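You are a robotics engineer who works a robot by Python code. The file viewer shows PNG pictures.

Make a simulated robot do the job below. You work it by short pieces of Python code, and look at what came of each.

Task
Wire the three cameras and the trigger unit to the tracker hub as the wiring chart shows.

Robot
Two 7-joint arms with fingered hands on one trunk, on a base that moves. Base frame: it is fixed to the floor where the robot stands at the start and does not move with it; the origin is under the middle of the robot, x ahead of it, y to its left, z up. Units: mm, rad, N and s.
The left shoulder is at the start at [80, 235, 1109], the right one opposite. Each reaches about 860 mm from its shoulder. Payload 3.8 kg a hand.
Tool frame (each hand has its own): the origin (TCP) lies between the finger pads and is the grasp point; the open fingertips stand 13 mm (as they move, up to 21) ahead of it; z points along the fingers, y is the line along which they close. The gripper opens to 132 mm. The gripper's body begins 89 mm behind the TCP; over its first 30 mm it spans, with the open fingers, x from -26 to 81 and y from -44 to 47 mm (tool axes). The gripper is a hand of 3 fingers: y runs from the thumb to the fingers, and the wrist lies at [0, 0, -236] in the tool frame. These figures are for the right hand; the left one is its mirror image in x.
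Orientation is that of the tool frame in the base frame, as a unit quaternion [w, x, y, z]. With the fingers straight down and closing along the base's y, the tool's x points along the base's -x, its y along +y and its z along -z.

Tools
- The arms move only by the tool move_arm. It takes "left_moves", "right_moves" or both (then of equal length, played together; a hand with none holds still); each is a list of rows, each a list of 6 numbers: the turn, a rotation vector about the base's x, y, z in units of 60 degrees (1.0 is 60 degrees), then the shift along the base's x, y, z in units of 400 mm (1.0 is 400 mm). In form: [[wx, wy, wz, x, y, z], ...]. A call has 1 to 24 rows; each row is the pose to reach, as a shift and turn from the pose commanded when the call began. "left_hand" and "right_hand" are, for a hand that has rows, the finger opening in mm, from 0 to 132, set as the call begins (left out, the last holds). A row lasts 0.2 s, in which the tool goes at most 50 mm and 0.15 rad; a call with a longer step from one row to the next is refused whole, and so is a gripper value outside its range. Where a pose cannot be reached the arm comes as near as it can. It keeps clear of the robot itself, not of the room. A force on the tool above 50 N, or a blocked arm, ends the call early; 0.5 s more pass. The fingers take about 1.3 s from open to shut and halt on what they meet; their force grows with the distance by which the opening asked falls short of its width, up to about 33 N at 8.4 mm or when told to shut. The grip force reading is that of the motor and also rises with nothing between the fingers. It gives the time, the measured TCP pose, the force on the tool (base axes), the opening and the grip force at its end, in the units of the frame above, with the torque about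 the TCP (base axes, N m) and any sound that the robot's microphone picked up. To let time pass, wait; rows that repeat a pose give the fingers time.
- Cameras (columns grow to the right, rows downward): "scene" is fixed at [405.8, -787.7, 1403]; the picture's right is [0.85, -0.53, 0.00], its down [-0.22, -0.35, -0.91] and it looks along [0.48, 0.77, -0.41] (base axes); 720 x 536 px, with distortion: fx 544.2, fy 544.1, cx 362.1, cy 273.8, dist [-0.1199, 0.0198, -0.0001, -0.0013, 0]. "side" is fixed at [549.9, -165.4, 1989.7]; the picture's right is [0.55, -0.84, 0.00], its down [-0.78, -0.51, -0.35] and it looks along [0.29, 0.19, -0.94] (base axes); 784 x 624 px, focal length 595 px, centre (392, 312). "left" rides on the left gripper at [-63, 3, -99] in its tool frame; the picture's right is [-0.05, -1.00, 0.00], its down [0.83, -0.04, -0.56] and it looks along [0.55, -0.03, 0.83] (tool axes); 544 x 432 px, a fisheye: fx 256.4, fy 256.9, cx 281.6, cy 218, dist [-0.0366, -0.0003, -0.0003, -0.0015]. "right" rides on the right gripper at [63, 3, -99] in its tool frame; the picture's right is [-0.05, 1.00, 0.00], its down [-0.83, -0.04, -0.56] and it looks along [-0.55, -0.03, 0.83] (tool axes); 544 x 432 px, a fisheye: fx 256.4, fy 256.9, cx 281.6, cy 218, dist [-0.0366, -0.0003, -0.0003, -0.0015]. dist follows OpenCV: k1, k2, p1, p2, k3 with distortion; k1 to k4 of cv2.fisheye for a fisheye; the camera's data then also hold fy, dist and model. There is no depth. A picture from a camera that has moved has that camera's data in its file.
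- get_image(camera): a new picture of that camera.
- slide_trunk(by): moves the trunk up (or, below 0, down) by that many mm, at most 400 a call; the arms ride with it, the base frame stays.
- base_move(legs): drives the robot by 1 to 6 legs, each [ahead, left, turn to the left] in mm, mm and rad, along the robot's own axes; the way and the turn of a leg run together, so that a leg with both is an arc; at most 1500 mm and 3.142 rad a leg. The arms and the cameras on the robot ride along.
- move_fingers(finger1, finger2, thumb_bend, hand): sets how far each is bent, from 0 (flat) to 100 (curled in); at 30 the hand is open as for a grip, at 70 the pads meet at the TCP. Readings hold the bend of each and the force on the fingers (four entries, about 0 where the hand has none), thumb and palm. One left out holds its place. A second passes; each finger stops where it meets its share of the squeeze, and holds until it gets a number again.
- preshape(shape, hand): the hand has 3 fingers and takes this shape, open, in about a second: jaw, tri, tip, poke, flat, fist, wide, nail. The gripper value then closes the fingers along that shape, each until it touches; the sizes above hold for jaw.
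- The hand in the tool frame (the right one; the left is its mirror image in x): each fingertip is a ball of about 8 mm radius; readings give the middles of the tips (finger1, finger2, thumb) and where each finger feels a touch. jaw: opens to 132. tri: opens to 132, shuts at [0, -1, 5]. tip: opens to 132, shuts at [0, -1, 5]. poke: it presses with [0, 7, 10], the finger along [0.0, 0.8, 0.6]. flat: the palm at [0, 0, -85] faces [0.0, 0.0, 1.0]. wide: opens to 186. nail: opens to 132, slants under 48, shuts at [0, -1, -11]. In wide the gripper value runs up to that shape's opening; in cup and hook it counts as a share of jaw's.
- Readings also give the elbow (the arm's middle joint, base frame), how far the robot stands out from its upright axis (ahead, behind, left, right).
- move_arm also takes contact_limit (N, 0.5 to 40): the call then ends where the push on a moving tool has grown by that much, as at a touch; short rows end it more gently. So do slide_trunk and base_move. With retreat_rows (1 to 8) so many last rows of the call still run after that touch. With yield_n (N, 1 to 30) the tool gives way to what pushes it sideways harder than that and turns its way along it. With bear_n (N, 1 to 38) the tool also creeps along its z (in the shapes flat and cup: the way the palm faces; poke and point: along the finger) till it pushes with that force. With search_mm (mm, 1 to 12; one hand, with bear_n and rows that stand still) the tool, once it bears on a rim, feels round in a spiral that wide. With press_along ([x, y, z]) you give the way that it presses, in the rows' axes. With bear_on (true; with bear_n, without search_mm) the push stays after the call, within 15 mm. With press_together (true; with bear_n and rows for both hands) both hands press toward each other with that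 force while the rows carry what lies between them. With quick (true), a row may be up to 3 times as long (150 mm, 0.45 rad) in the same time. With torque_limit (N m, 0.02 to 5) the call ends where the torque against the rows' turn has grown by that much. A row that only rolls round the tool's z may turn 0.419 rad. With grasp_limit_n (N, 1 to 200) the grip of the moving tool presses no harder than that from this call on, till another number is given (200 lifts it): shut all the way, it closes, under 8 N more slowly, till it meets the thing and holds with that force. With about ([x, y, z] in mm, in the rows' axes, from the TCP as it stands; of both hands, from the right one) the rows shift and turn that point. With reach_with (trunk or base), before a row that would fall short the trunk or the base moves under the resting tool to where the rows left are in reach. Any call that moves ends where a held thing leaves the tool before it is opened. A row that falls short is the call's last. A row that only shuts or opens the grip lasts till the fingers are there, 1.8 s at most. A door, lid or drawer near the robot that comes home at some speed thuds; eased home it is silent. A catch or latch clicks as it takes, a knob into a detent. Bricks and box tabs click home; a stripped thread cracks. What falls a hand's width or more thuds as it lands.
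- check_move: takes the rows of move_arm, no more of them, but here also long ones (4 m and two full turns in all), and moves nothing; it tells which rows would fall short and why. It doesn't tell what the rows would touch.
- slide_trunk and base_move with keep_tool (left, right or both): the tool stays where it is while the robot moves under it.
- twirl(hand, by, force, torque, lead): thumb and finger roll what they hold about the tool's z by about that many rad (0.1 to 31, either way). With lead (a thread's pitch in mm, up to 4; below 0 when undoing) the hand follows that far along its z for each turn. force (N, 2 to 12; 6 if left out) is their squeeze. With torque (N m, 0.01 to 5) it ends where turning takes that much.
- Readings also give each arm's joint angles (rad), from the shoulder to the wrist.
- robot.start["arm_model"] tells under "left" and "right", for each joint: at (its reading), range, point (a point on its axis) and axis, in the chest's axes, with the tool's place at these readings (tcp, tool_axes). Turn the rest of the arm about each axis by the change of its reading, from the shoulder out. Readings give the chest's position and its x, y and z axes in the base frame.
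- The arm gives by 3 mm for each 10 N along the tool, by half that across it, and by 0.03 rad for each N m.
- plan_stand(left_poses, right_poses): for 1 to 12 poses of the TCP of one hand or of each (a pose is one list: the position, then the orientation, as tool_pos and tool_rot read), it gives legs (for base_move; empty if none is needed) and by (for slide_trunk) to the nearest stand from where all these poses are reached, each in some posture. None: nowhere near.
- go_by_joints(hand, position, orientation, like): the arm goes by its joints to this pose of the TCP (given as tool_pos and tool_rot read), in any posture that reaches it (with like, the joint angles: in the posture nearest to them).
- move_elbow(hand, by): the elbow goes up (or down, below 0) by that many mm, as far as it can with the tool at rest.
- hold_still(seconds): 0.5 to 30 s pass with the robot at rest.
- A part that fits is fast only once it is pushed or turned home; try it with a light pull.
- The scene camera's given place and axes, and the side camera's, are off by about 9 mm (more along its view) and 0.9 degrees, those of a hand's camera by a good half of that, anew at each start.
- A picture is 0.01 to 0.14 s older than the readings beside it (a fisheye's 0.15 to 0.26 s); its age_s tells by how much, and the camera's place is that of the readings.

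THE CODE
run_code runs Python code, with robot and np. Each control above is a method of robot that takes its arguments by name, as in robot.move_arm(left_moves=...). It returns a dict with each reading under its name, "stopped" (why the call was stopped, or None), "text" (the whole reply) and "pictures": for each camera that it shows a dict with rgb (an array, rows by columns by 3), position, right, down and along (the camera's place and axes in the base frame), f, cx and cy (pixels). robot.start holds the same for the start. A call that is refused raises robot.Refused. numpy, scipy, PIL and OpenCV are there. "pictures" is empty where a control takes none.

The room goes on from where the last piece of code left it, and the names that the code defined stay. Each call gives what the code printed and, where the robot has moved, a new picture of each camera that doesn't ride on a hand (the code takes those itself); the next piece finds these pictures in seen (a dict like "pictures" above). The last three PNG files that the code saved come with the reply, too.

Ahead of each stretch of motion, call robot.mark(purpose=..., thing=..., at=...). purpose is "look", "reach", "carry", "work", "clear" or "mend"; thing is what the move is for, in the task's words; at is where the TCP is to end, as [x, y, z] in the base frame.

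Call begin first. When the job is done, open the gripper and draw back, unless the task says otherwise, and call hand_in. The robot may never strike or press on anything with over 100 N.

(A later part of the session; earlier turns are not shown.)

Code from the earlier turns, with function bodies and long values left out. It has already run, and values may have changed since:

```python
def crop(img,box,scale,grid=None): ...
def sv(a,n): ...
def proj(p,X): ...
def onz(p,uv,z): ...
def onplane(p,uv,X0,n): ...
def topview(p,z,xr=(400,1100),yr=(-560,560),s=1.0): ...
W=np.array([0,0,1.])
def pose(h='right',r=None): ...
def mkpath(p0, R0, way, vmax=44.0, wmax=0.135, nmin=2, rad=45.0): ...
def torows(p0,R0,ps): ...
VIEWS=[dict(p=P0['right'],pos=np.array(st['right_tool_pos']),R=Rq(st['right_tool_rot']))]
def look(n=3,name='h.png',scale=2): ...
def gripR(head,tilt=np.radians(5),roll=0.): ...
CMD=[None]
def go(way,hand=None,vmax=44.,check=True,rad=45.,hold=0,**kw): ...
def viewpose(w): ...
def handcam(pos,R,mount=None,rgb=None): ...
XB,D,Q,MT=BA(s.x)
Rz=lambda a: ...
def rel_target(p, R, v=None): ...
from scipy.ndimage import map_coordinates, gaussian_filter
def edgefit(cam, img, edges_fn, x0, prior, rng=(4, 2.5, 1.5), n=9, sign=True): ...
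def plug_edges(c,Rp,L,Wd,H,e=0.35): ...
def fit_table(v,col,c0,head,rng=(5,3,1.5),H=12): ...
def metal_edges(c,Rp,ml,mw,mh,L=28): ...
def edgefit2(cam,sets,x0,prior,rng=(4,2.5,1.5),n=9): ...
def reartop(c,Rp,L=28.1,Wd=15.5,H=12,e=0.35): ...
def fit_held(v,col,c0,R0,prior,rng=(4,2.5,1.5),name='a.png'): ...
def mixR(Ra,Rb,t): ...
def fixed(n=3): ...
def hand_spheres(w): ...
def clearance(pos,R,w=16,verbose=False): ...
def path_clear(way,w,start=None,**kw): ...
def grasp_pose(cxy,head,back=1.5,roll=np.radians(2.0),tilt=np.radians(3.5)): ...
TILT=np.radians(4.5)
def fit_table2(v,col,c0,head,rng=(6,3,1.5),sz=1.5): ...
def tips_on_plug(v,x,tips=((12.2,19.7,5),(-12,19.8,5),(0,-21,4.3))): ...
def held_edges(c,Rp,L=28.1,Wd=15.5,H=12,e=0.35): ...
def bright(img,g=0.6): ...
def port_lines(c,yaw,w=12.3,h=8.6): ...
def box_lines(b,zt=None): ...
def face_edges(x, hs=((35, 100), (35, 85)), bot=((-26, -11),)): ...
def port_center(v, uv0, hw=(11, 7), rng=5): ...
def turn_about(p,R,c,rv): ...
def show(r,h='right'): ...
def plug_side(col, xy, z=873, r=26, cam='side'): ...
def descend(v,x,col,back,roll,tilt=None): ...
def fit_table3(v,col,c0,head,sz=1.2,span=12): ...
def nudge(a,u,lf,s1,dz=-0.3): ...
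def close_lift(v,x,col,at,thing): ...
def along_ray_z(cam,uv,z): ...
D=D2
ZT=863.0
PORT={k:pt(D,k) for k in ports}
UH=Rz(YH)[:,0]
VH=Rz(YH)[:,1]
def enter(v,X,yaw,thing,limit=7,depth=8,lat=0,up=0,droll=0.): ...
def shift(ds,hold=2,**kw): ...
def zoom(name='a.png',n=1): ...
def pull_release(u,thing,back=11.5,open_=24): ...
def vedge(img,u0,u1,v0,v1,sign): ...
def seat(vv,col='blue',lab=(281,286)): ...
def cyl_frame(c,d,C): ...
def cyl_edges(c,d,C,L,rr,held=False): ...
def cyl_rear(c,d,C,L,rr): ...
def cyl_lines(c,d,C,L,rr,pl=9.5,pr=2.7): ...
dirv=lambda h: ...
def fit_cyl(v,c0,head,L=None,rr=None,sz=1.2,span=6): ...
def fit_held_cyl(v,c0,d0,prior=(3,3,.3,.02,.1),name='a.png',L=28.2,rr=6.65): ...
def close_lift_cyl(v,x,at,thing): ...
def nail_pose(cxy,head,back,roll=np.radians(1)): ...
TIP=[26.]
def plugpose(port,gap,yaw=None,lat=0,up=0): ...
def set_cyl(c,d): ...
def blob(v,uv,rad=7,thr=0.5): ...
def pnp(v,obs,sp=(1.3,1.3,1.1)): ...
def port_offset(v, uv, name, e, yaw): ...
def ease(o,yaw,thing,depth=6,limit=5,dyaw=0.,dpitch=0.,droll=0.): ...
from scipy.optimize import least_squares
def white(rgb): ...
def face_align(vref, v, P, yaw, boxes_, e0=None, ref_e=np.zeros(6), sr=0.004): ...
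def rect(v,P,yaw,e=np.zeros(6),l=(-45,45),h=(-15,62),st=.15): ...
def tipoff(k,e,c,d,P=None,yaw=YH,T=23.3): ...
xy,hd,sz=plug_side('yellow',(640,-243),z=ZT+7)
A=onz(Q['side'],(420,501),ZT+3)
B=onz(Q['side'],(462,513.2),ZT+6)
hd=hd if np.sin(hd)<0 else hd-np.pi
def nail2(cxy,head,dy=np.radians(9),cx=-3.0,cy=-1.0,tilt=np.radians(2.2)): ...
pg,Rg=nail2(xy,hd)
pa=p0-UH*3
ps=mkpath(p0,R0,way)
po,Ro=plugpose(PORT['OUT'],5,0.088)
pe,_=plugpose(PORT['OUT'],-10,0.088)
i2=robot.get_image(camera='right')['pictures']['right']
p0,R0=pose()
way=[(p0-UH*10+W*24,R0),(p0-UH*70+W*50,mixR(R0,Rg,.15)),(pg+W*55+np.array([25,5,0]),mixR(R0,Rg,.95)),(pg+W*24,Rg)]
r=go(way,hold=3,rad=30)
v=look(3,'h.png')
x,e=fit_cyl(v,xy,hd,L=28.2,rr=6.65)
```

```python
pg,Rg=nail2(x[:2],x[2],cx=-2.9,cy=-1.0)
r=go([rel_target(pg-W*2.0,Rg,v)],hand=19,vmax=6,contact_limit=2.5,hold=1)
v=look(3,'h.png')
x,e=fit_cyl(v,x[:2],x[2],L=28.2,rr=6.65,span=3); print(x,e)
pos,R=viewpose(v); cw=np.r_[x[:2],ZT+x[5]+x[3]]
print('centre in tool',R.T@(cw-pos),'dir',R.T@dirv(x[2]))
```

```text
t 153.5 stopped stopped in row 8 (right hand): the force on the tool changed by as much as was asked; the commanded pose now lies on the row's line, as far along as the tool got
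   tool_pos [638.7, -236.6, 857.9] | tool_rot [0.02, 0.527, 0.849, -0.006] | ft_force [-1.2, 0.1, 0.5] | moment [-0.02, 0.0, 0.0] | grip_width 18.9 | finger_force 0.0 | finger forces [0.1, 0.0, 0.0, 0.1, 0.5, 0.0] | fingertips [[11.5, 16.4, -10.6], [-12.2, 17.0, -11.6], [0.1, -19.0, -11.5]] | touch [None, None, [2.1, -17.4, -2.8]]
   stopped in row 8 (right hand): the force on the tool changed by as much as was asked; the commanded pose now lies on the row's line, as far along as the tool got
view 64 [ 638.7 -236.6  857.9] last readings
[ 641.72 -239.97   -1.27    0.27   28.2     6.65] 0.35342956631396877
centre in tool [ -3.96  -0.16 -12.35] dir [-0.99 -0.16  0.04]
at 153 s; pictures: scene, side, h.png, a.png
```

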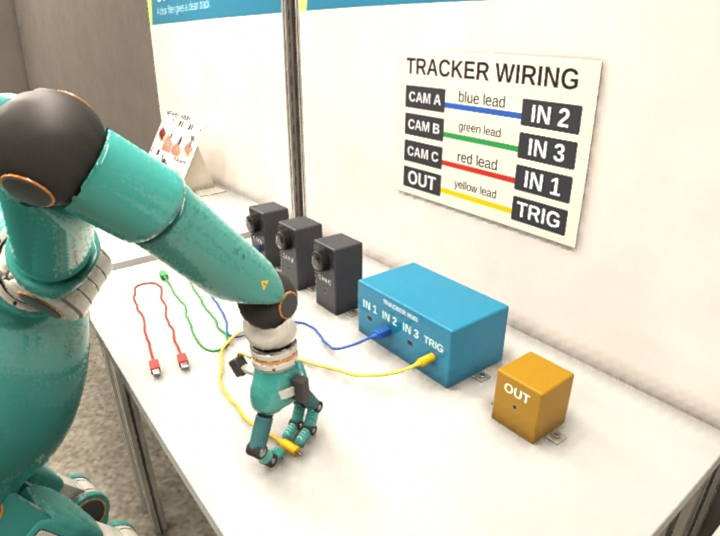

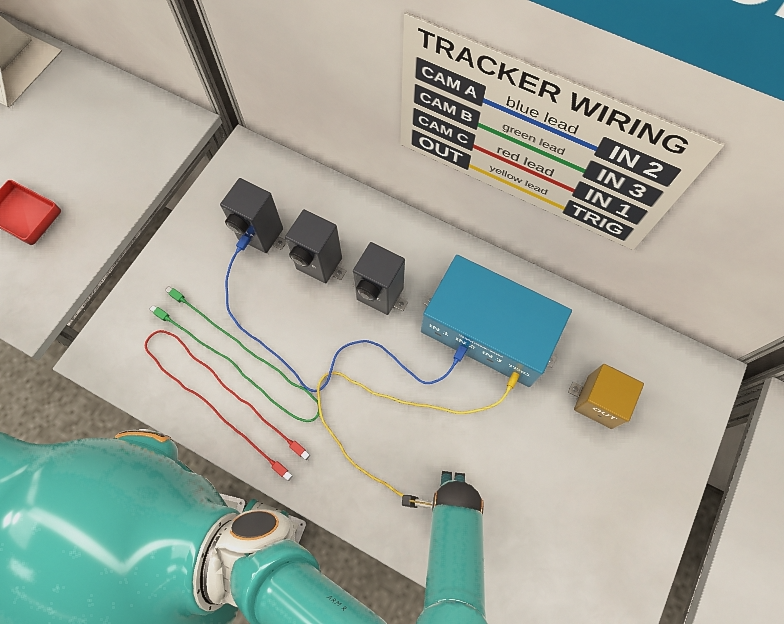

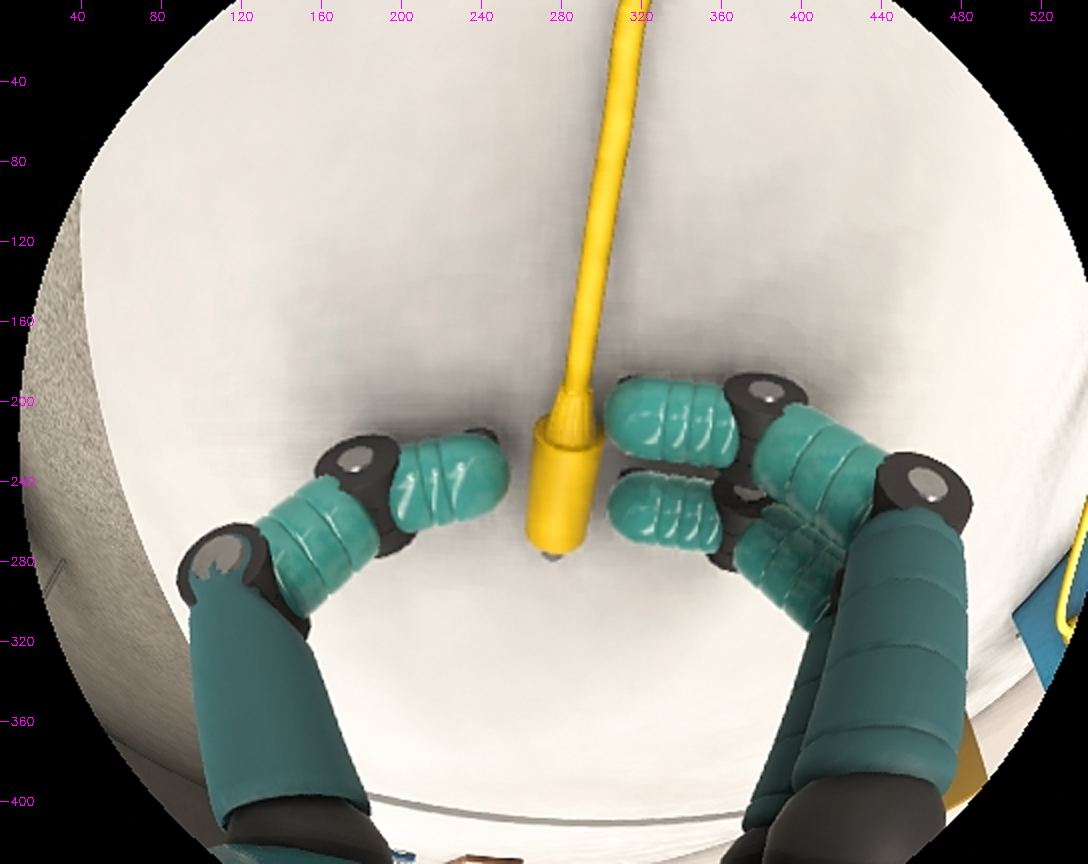

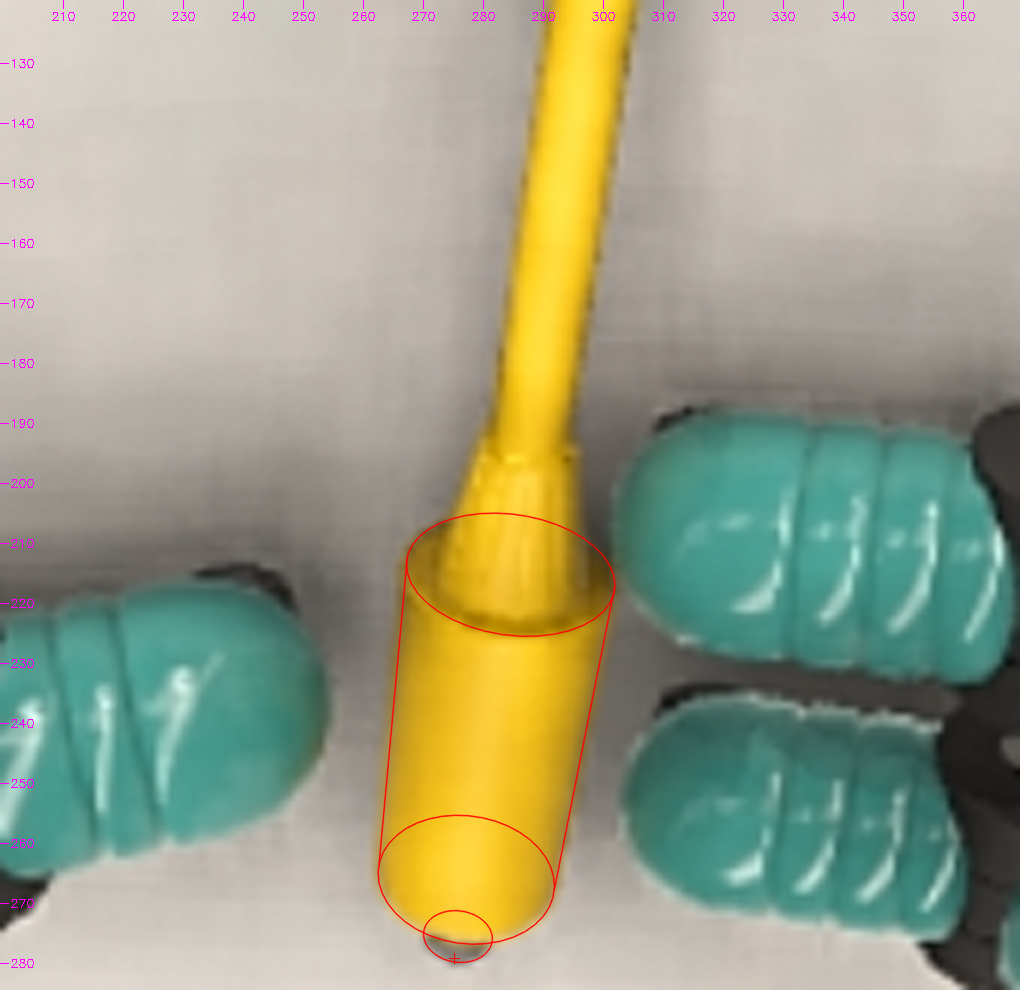

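```python
p0,R0=pose(); sh=R0@np.array([-1.0,1.2,0]); sh[2]=0
r=robot.move_arm(right_moves=torows(p0,R0,[(p0+sh,R0)]*3),bear_n=3); show(r)
r=robot.move_arm(right_moves=[[0]*6]*3,right_hand=0,grasp_limit_n=7,bear_n=3); show(r); CMD[0]=None
p0,R0=pose()
robot.mark(purpose='carry',thing='yellow lead plug to OUT',at=plugpose(PORT['OUT'],4.5,0.088)[0].round(1).tolist())
r=robot.move_arm(right_moves=torows(p0,R0,[(p0+W*h,R0) for h in (1,2.5,4.5,7,8,8)]),right_hand=0,grasp_limit_n=26); show(r); CMD[0]=None
v=look(3,'h.png')
c_,d_=fit_held_cyl(v,np.array([-3.5,-1.2,-12.9]),np.array([-1,-0.14,0.03]),prior=(3,3,.5,.03,.1))
```

```text
t 154.3 stopped None
   tool_pos [641.2, -237.6, 856.6] | tool_rot [0.021, 0.526, 0.85, -0.006] | ft_force [-0.6, -0.6, 3.1] | moment [0.0, 0.04, -0.02] | grip_width 18.8 | finger_force 0.0 | finger forces [0.9, 0.0, 0.1, 0.1, 1.6, 0.1] | fingertips [[11.5, 16.4, -10.6], [-12.2, 17.0, -11.6], [0.2, -17.5, -11.9]] | touch [[16.0, 12.6, -3.1], None, [1.8, -17.3, -3.0]]
t 155.4 stopped None
   tool_pos [643.3, -237.5, 855.9] | tool_rot [0.02, 0.527, 0.849, -0.006] | ft_force [0.0, 0.0, 1.1] | moment [0.03, 0.02, -0.01] | grip_width 11.3 | finger_force 6.6 | finger forces [3.7, 1.9, 0.1, 0.0, 3.9, 0.0] | fingertips [[12.4, 13.2, -11.7], [-12.2, 11.3, -10.7], [-0.3, -13.9, -12.5]] | touch [[9.7, 9.7, -7.8], [-11.7, 4.5, -11.2], [-1.1, -7.0, -10.9]]
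t 156.7 stopped None
   tool_pos [640.1, -237.4, 864.3] | tool_rot [0.02, 0.527, 0.849, -0.006] | ft_force [0.3, -0.2, -0.5] | moment [0.0, 0.0, 0.03] | grip_width 6.9 | finger_force 26.0 | finger forces [11.7, 11.3, 0.0, 0.0, 22.2, 0.0] | fingertips [[12.4, 11.0, -10.9], [-12.1, 10.0, -10.4], [-0.5, -12.7, -12.7]] | touch [[9.4, 6.9, -10.6], [-10.8, 4.6, -11.1], [-1.0, -7.0, -11.0]]
view 65 [ 640.1 -237.4  864.3] last readings
held shift [-0.36 -0.06 -0.09] pitch(down),yaw [-0.4  -0.16] rms 0.61 c [ -3.86  -1.26 -12.99] d [-0.99, -0.141, 0.023]
at 157 s; pictures: scene, side, h.png, a.png
```

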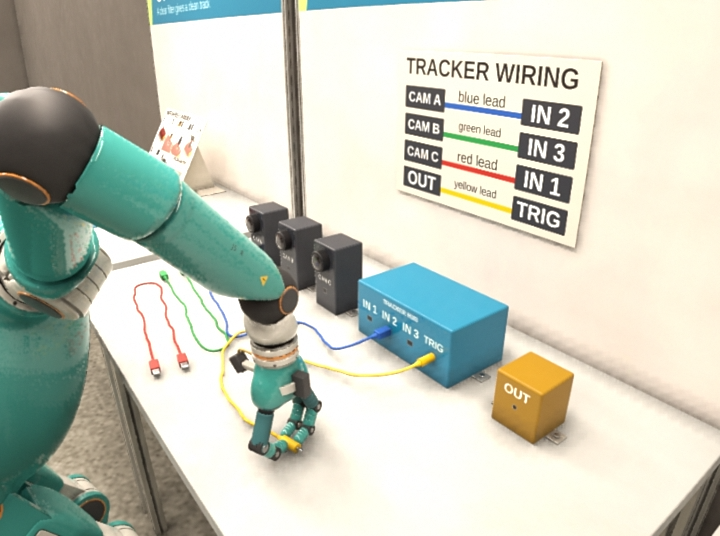

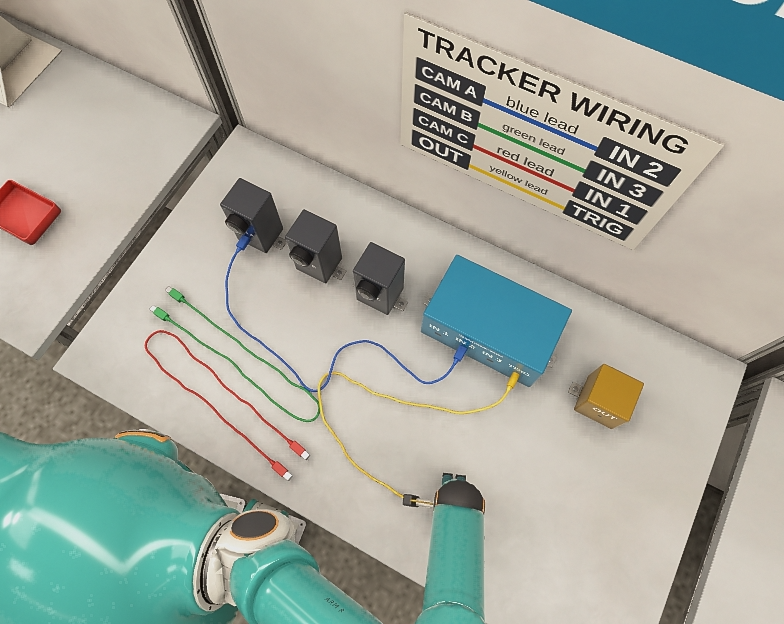

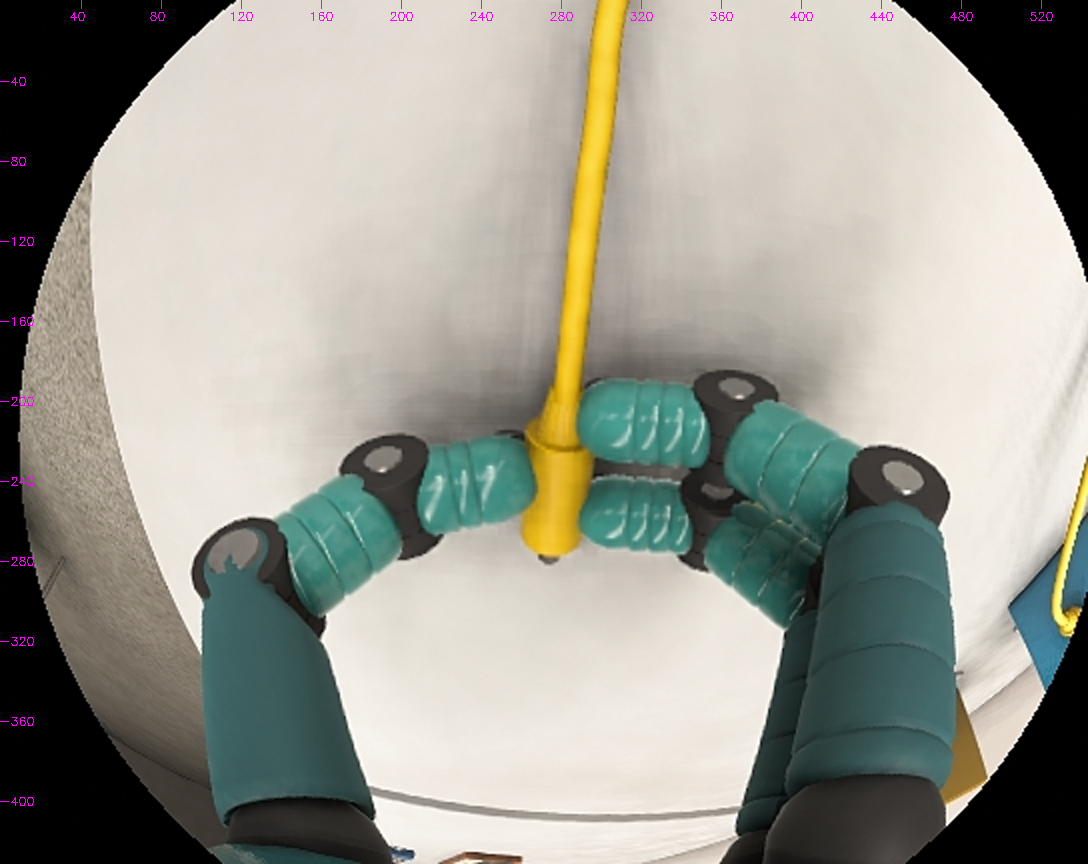

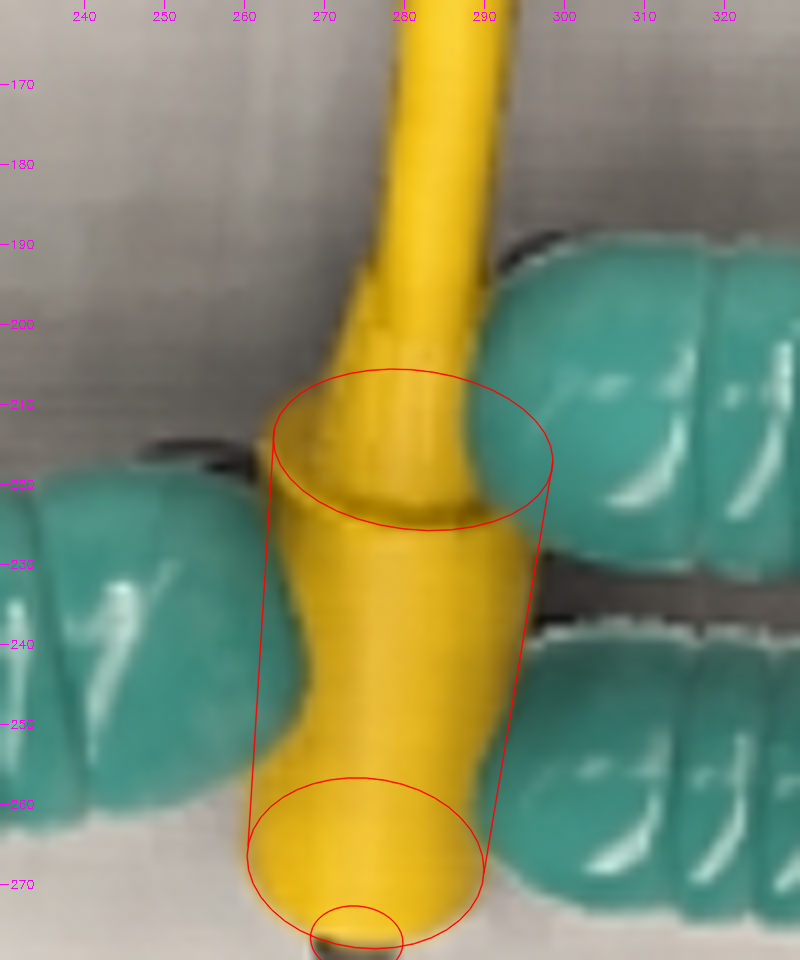

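```python
HC,HR=set_cyl(np.array([-3.8,-1.55,-13.0]),np.array([-0.993,-0.118,0.028]))
pg,Rg=plugpose(PORT['OUT'],6,0.088); p0,R0=pose()
way=[(p0+np.array([18,-22,32]),mixR(R0,Rg,.1)),(pg-UH*100+VH*12+W*12,mixR(R0,Rg,.8)),(pg-UH*30,Rg),(pg,Rg)]
r=go(way,hold=3,vmax=38)
v=look(4,'h.png'); sv(crop(bright(v['p']['rgb']),(240,200,330,310),9,10),'a.png')
pos,R=viewpose(v); print(proj(handcam(pos,R),PORT['OUT']))
print('axis in picture',proj(MT,[HC+HR[:,0]*(23.3+g) for g in (-9.2,0,3,4.5,6)]).round(1))
```

```text
t 160.0 stopped None
   tool_pos [897.4, -381.0, 892.4] | tool_rot [0.015, -0.103, 0.995, -0.003] | ft_force [-0.1, 0.5, 0.2] | moment [-0.01, 0.03, -0.05] | grip_width 6.9 | finger_force 25.9 | finger forces [12.6, 11.2, 0.0, 0.0, 21.7, 0.0] | fingertips [[12.4, 11.0, -10.9], [-12.1, 10.0, -10.4], [0.3, -12.5, -13.0]] | touch [[8.8, 6.3, -11.4], [-12.0, 4.5, -11.3], [-0.5, -7.4, -10.7]]
view 66 [ 897.4 -381.   892.4] last readings
[[269.37 287.12]]
axis in picture [[275.3 266.8]
 [274.2 280. ]
 [273.9 284. ]
 [273.7 286. ]
 [273.6 287.9]]
at 160 s; pictures: scene, side, h.png, a.png
```

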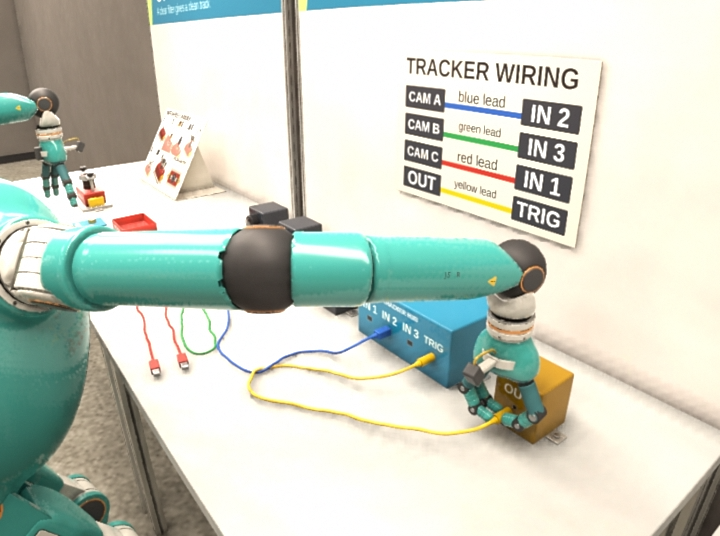

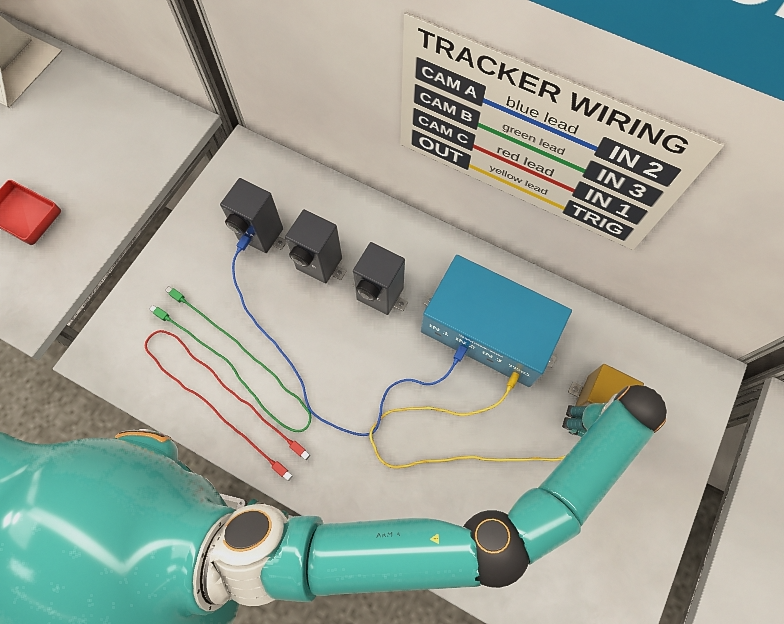

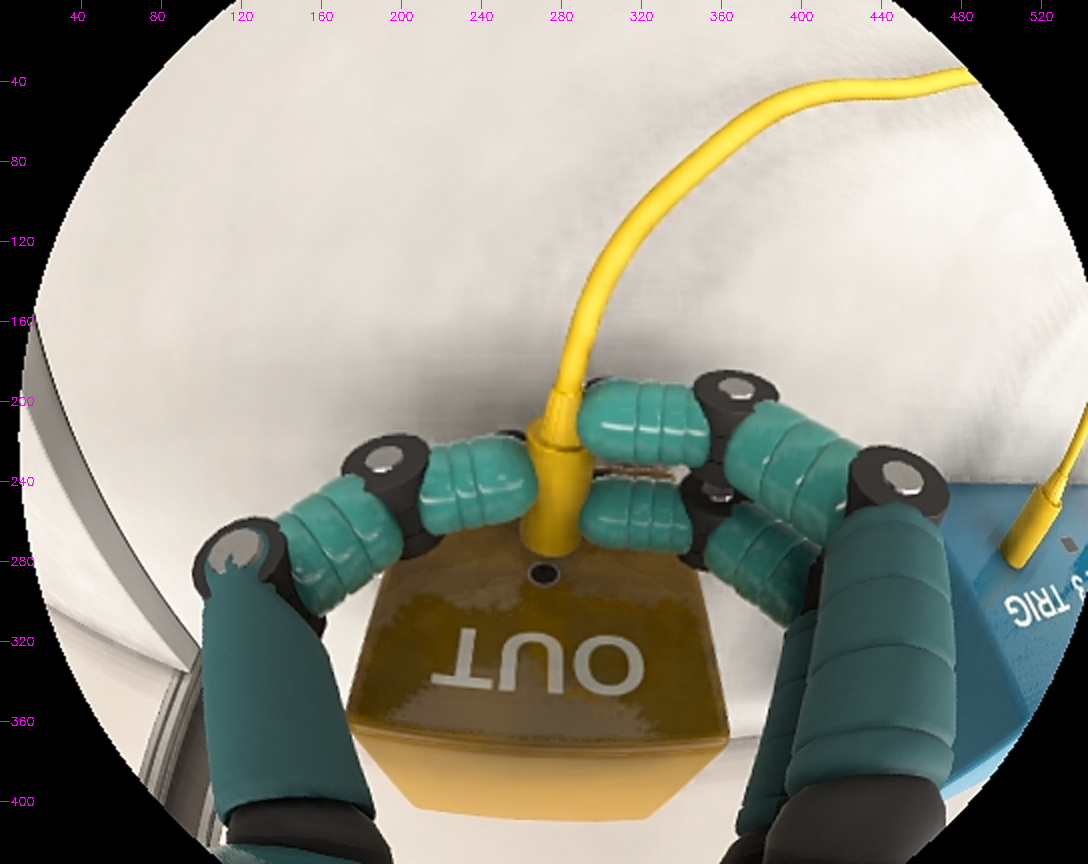

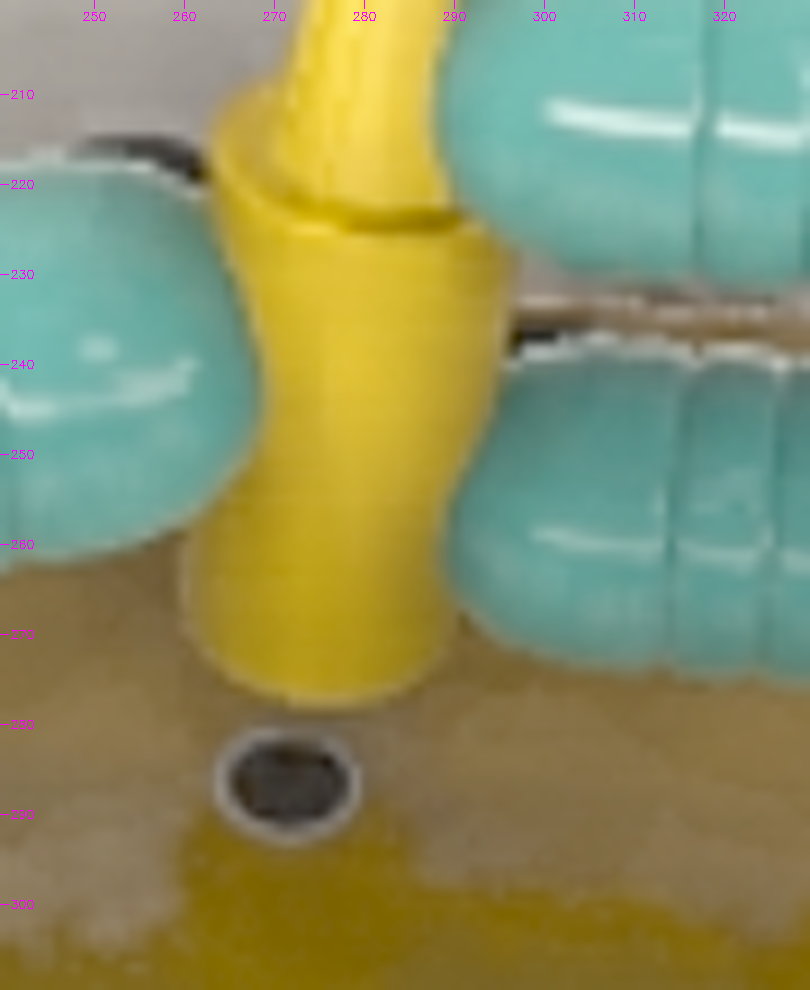

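```python
def ring_fit(v,uv0):
    g=gaussian_filter(v['p']['rgb'].astype(float).min(2),0.5); pts=[]
    for t in np.radians(np.r_[np.arange(-35,216,10)]):
        rr=np.arange(3,10,.05); s=map_coordinates(g,[uv0[1]+rr*np.sin(t)*.8,uv0[0]+rr*np.cos(t)],order=3); k=np.argmax(s*(rr<8.8)); pts.append([uv0[0]+rr[k]*np.cos(t),uv0[1]+rr[k]*np.sin(t)*.8])
    pts=np.array(pts); s=least_squares(lambda p:np.hypot((pts[:,0]-p[0])/p[2],(pts[:,1]-p[1])/(p[2]*.79))*p[2]-p[2],[*uv0,7.],loss='soft_l1',f_scale=.2); return s.x,s.fun.std()
print(ring_fit(VIEWS[59],(274.7,285.7)),ring_fit(v,(271.6,286.7)))
for w in (VIEWS[59],v):
    print(w['p']['rgb'][228:240,303:312].astype(float).mean(1).round().T.tolist())
uv=ring_fit(v,(271.6,286.7))[0][:2]
o=port_offset(v,uv,'OUT',np.zeros(6),0.088)
pos,R=viewpose(v); cam=handcam(pos,R)
print(D['O'])
for px in [(174,361),(363,368.5)]:
    print(onplane(cam,px,PORT['OUT'],dirv(.088)), (onplane(cam,px,PORT['OUT'],dirv(.088))-PORT['OUT'])@Rz(.088), onz(cam,px,ZT+D['O'][5]))
```

```text
(array([274.65, 285.72,   7.46]), np.float64(0.2213311159292019)) (array([271.52, 286.32,   7.53]), np.float64(0.1634373084969167))
[[54.0, 50.0, 57.0, 65.0, 75.0, 94.0, 64.0, 46.0, 50.0, 99.0, 97.0, 77.0], [113.0, 99.0, 92.0, 85.0, 86.0, 105.0, 78.0, 61.0, 63.0, 111.0, 111.0, 96.0], [105.0, 93.0, 89.0, 85.0, 88.0, 109.0, 85.0, 68.0, 66.0, 110.0, 106.0, 90.0]]
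[[58.0, 57.0, 69.0, 75.0, 81.0, 102.0, 85.0, 71.0, 67.0, 97.0, 97.0, 80.0], [108.0, 95.0, 90.0, 80.0, 75.0, 90.0, 70.0, 57.0, 58.0, 96.0, 105.0, 98.0], [95.0, 81.0, 77.0, 68.0, 62.0, 73.0, 51.0, 38.0, 43.0, 85.0, 96.0, 90.0]]
port from tip (ahead,left,up) [ 4.03 -1.06  0.69] plug yaw,pitch,roll [ 0.1 -0.1 -0.3]
[ 930.03 -381.02    0.09   77.31   77.31   85.88]
[ 933.24 -417.42  950.53] [  0.   -36.51  44.59] [ 938.12 -418.76  948.88]
[ 926.56 -341.67  949.27] [-0.   39.54 43.33] [ 927.6  -341.13  948.88]
at 160 s; pictures: none, as the robot has not moved
```

```python
kref=len(VIEWS)-1
r,w=ease(np.array([3.7,-1.0,0.95]),0.088,'yellow lead plug into OUT',depth=6.5,limit=6)
w=look(3,None); k=len(VIEWS)-1
e,rms=face_align(VIEWS[kref],w,PORT['OUT'],0.088,[(-24,24,15,33)],sr=.0005); print(e.round(3),rms,tipoff(k,e,HC,HR[:,0],P=PORT['OUT']),'ref',tipoff(kref,np.zeros(6),HC,HR[:,0],P=PORT['OUT']))
```

```text
t 161.8 stopped stopped in row 6 (right hand): the force on the tool changed by as much as was asked; the commanded pose now lies on the row's line, as far along as the tool got
   tool_pos [903.1, -382.7, 893.5] | tool_rot [0.016, -0.103, 0.995, -0.004] | ft_force [-1.2, 0.7, 0.8] | moment [0.0, -0.03, -0.01] | grip_width 6.8 | finger_force 26.2 | finger forces [12.8, 12.9, 0.1, 0.0, 22.2, 0.0] | fingertips [[12.4, 11.0, -10.9], [-12.7, 10.8, -10.9], [0.3, -12.5, -13.0]] | touch [[9.3, 7.4, -10.6], [-10.6, 5.9, -11.9], [-2.0, -7.0, -11.4]]
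   stopped in row 6 (right hand): the force on the tool changed by as much as was asked; the commanded pose now lies on the row's line, as far along as the tool got
view 67 [ 903.1 -382.7  893.5] last readings
advanced (readings) [ 5.5 -2.2  1.1]
view 68 [ 903.1 -382.7  893.5] last readings
[-0.16  0.67  0.29 -0.    0.    0.  ] 0.16609781322648542 [-0.79 -0.86 -1.42] ref [ 4.33 -2.07  1.03]
at 162 s; pictures: scene, side, a.png
```

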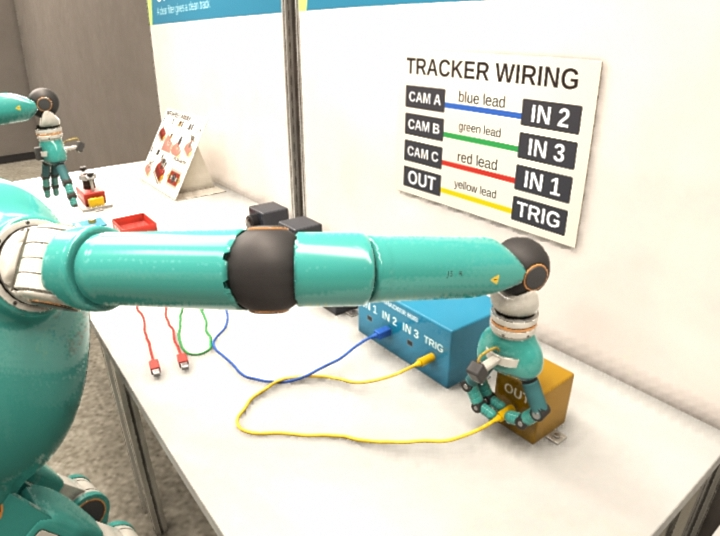

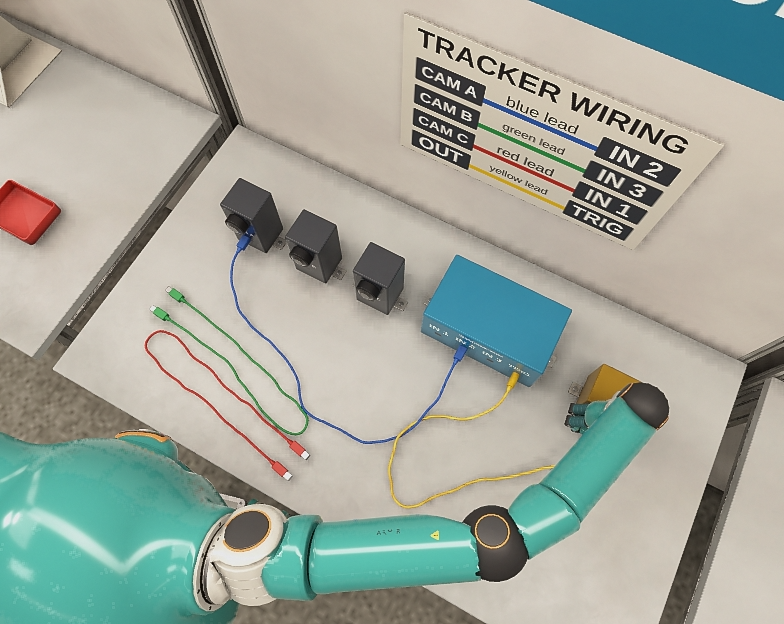

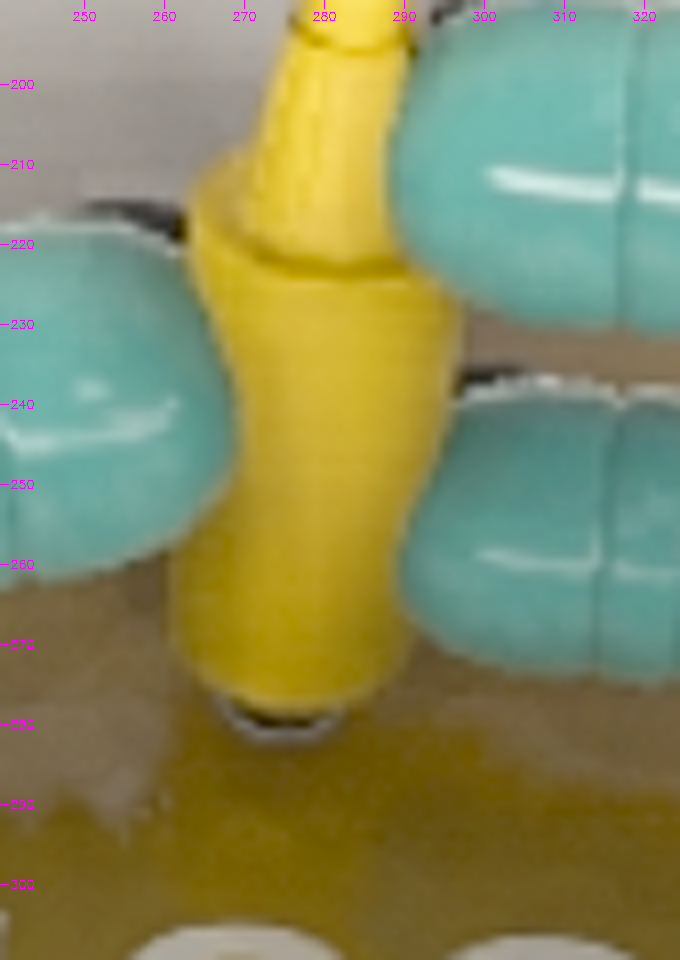

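```python
p0,R0=pose()
robot.mark(purpose='work',thing='yellow lead plug into OUT',at=(p0+UH*6.5).round(1).tolist())
r=shift([UH*d-W*0.5 for d in np.arange(1.5,15.1,1.5)],hold=2,contact_limit=19)
w=look(3,'h.png'); sv(crop(bright(w['p']['rgb']),(240,190,325,310),8,10),'a.png'); k=len(VIEWS)-1
e,rms=face_align(VIEWS[kref],w,PORT['OUT'],0.088,[(-24,24,15,33)],sr=.003); print(e.round(3),rms,tipoff(k,e,HC,HR[:,0],P=PORT['OUT']))
```

```text
t 164.9 stopped stopped in row 12 (right hand): the force on the tool changed by as much as was asked; the commanded pose now lies on the row's line, as far along as the tool got
   tool_pos [910.0, -382.4, 893.9] | tool_rot [0.012, -0.105, 0.994, -0.002] | ft_force [-7.2, 2.7, 3.2] | moment [-0.03, -0.06, 0.04] | grip_width 6.5 | finger_force 25.9 | finger forces [16.1, 13.5, 0.0, 0.0, 21.6, 0.0] | fingertips [[12.5, 11.8, -11.4], [-12.7, 10.8, -10.9], [0.3, -12.5, -13.0]] | touch [[9.5, 8.2, -10.8], [-10.9, 5.8, -10.6], [-1.2, -6.1, -11.0]]
   heard: snap | stopped in row 12 (right hand): the force on the tool changed by as much as was asked; the commanded pose now lies on the row's line, as far along as the tool got
view 69 [ 910.  -382.4  893.9] last readings
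[-0.64  0.14  1.17 -0.    0.    0.  ] 0.30417596919352313 [-6.76  0.12 -2.16]
at 165 s; pictures: scene, side, h.png, a.png
```

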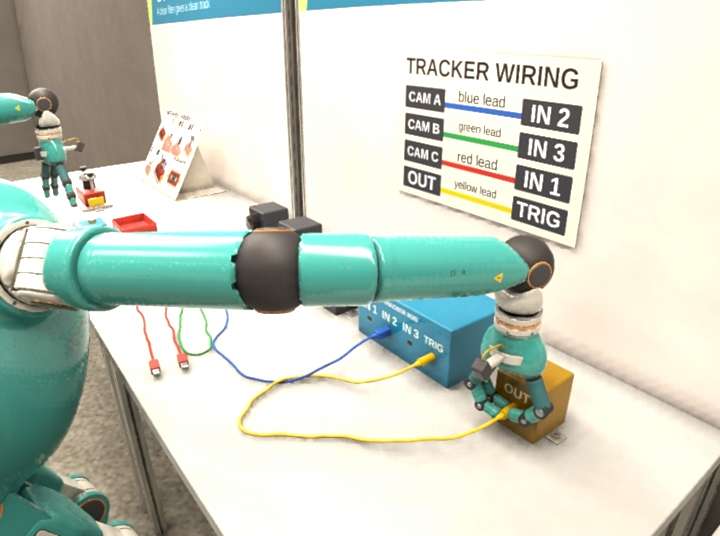

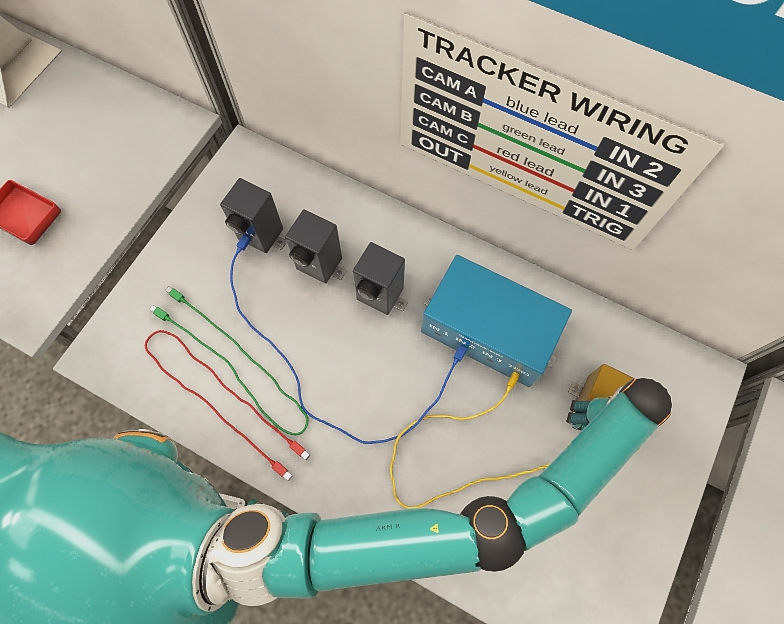

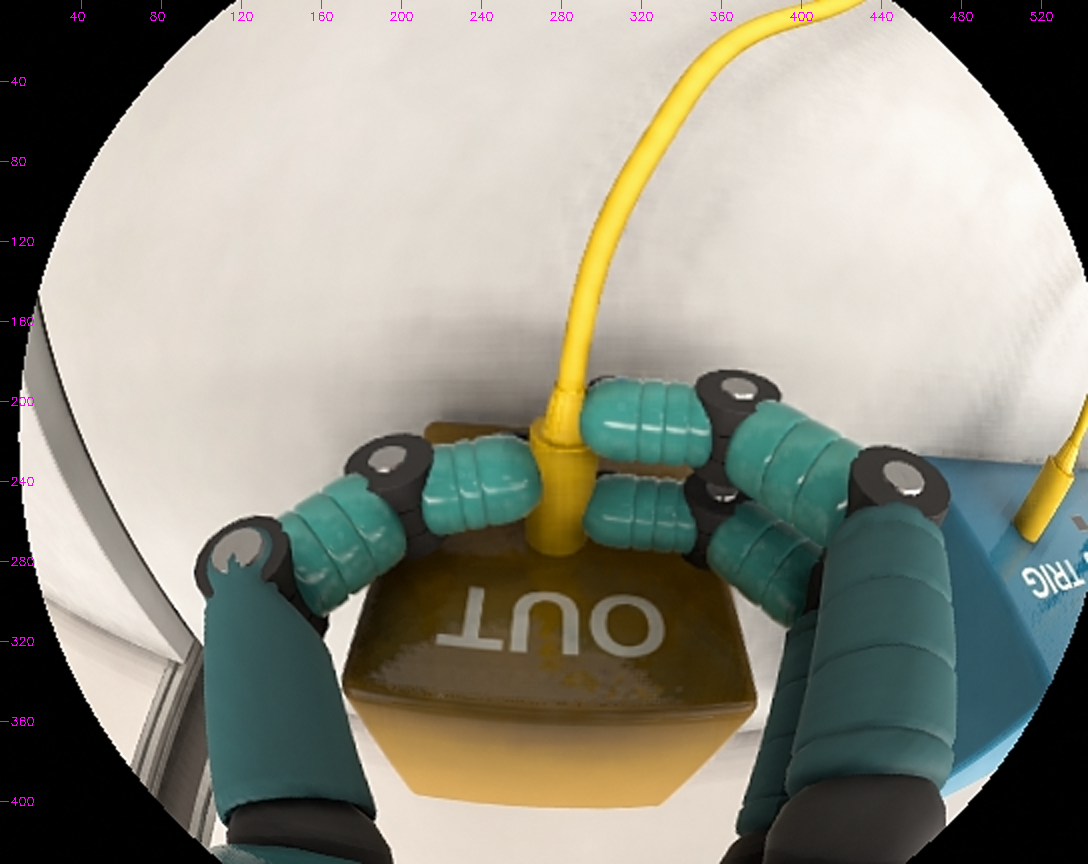

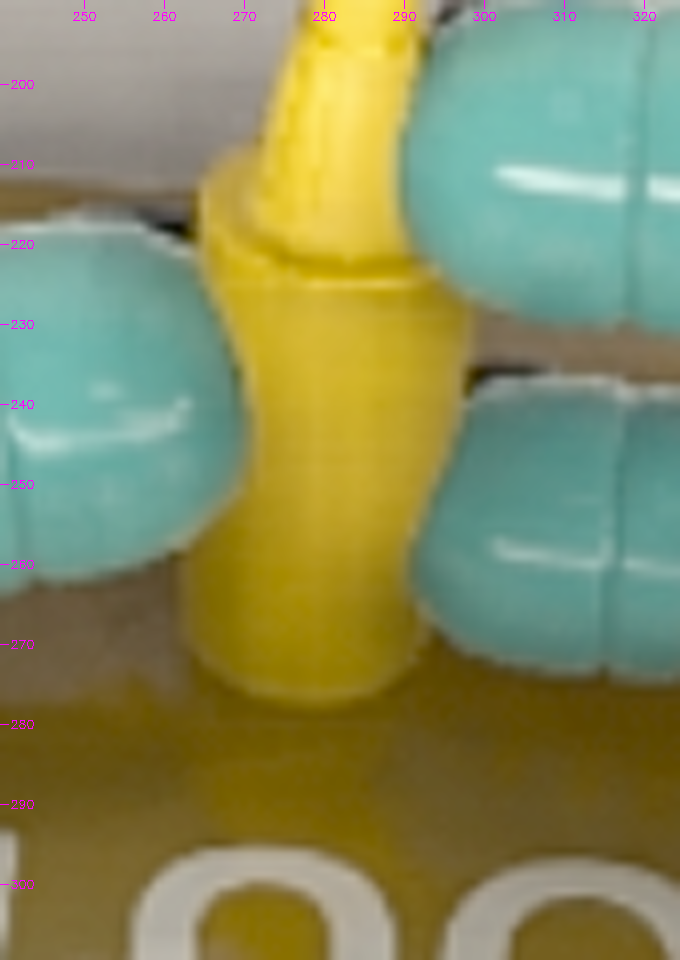

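```python
fixed(4)
G2=plug_side('green',(689,443),z=ZT+10); G1=plug_side('green',(641,443),z=ZT+10); print(G2,G1)
print(plug_side('red',(577,55),z=ZT+10),plug_side('red',(529,60),z=ZT+10))
sv(topview(Q['side'],ZT+3,xr=(480,1000),yr=(-480,520),s=1.2),'a.png')
```

```text
(array([688.12, 439.68]), np.float64(1.5131819486088107), array([15.08, 33.  ])) (array([640.24, 439.23]), np.float64(1.5534505247868478), array([14.93, 32.83]))
(array([577.29,  56.76]), np.float64(1.4635907586817096), array([14.71, 29.03])) (array([529.57,  61.47]), np.float64(1.4761785065504938), array([15.04, 28.28]))
at 165 s; pictures: a.png
```

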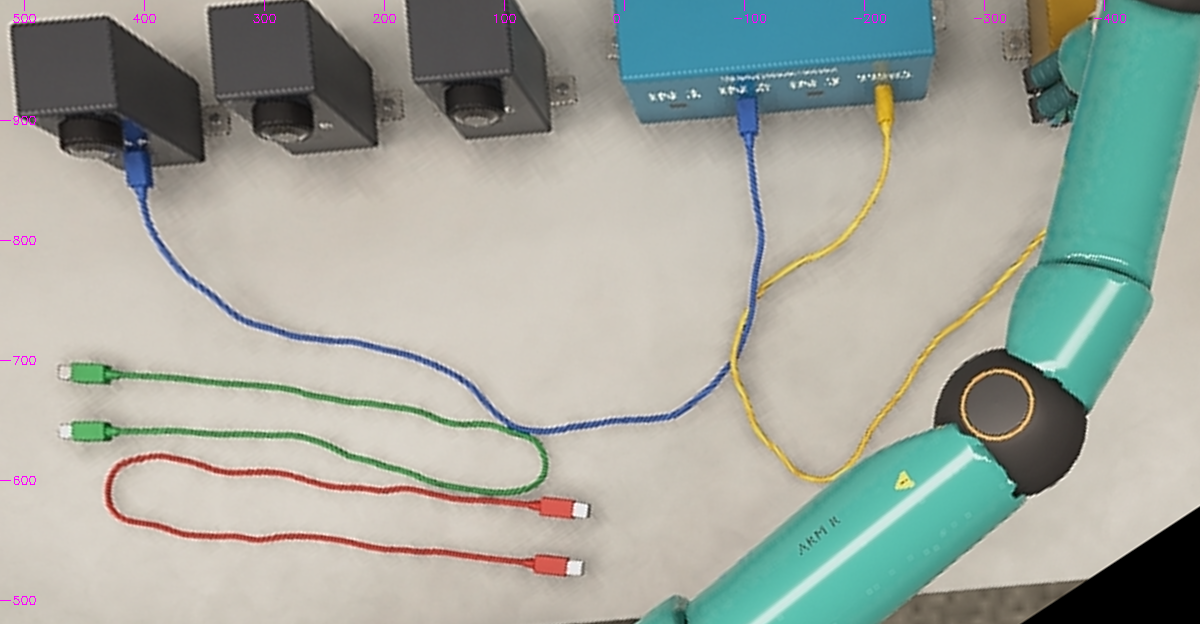

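```python
TIP[0]=26
g2=np.array([688.3,442.3]); hd=1.545
pg,Rg=grasp_pose(g2,hd,2.2,tilt=TILT,roll=np.radians(1))
p0,R0=pose()
way=[(p0-UH*16+W*34,R0),(np.array([810,-300,965.]),mixR(R0,Rg,.12)),(np.array([700,370,945.]),mixR(R0,Rg,.95)),(pg+W*22,Rg)]
ps=mkpath(p0,R0,way,vmax=49); print(len(ps)); print(robot.check_move(right_moves=torows(p0,R0,ps[:24]))['text']); print(path_clear(way[1:],132,start=way[0]))
```

```text
21
every row is in reach
right fingertips at the last pose, as now bent (base frame): [[677.0, 426.0, 908.0], [679.0, 450.0, 909.0], [701.0, 437.0, 910.0]]
(('O', (np.float64(33.3), [0.0, -76.0, -28.0])), [886.0, -376.0, 931.0])
at 165 s; pictures: scene, side
```

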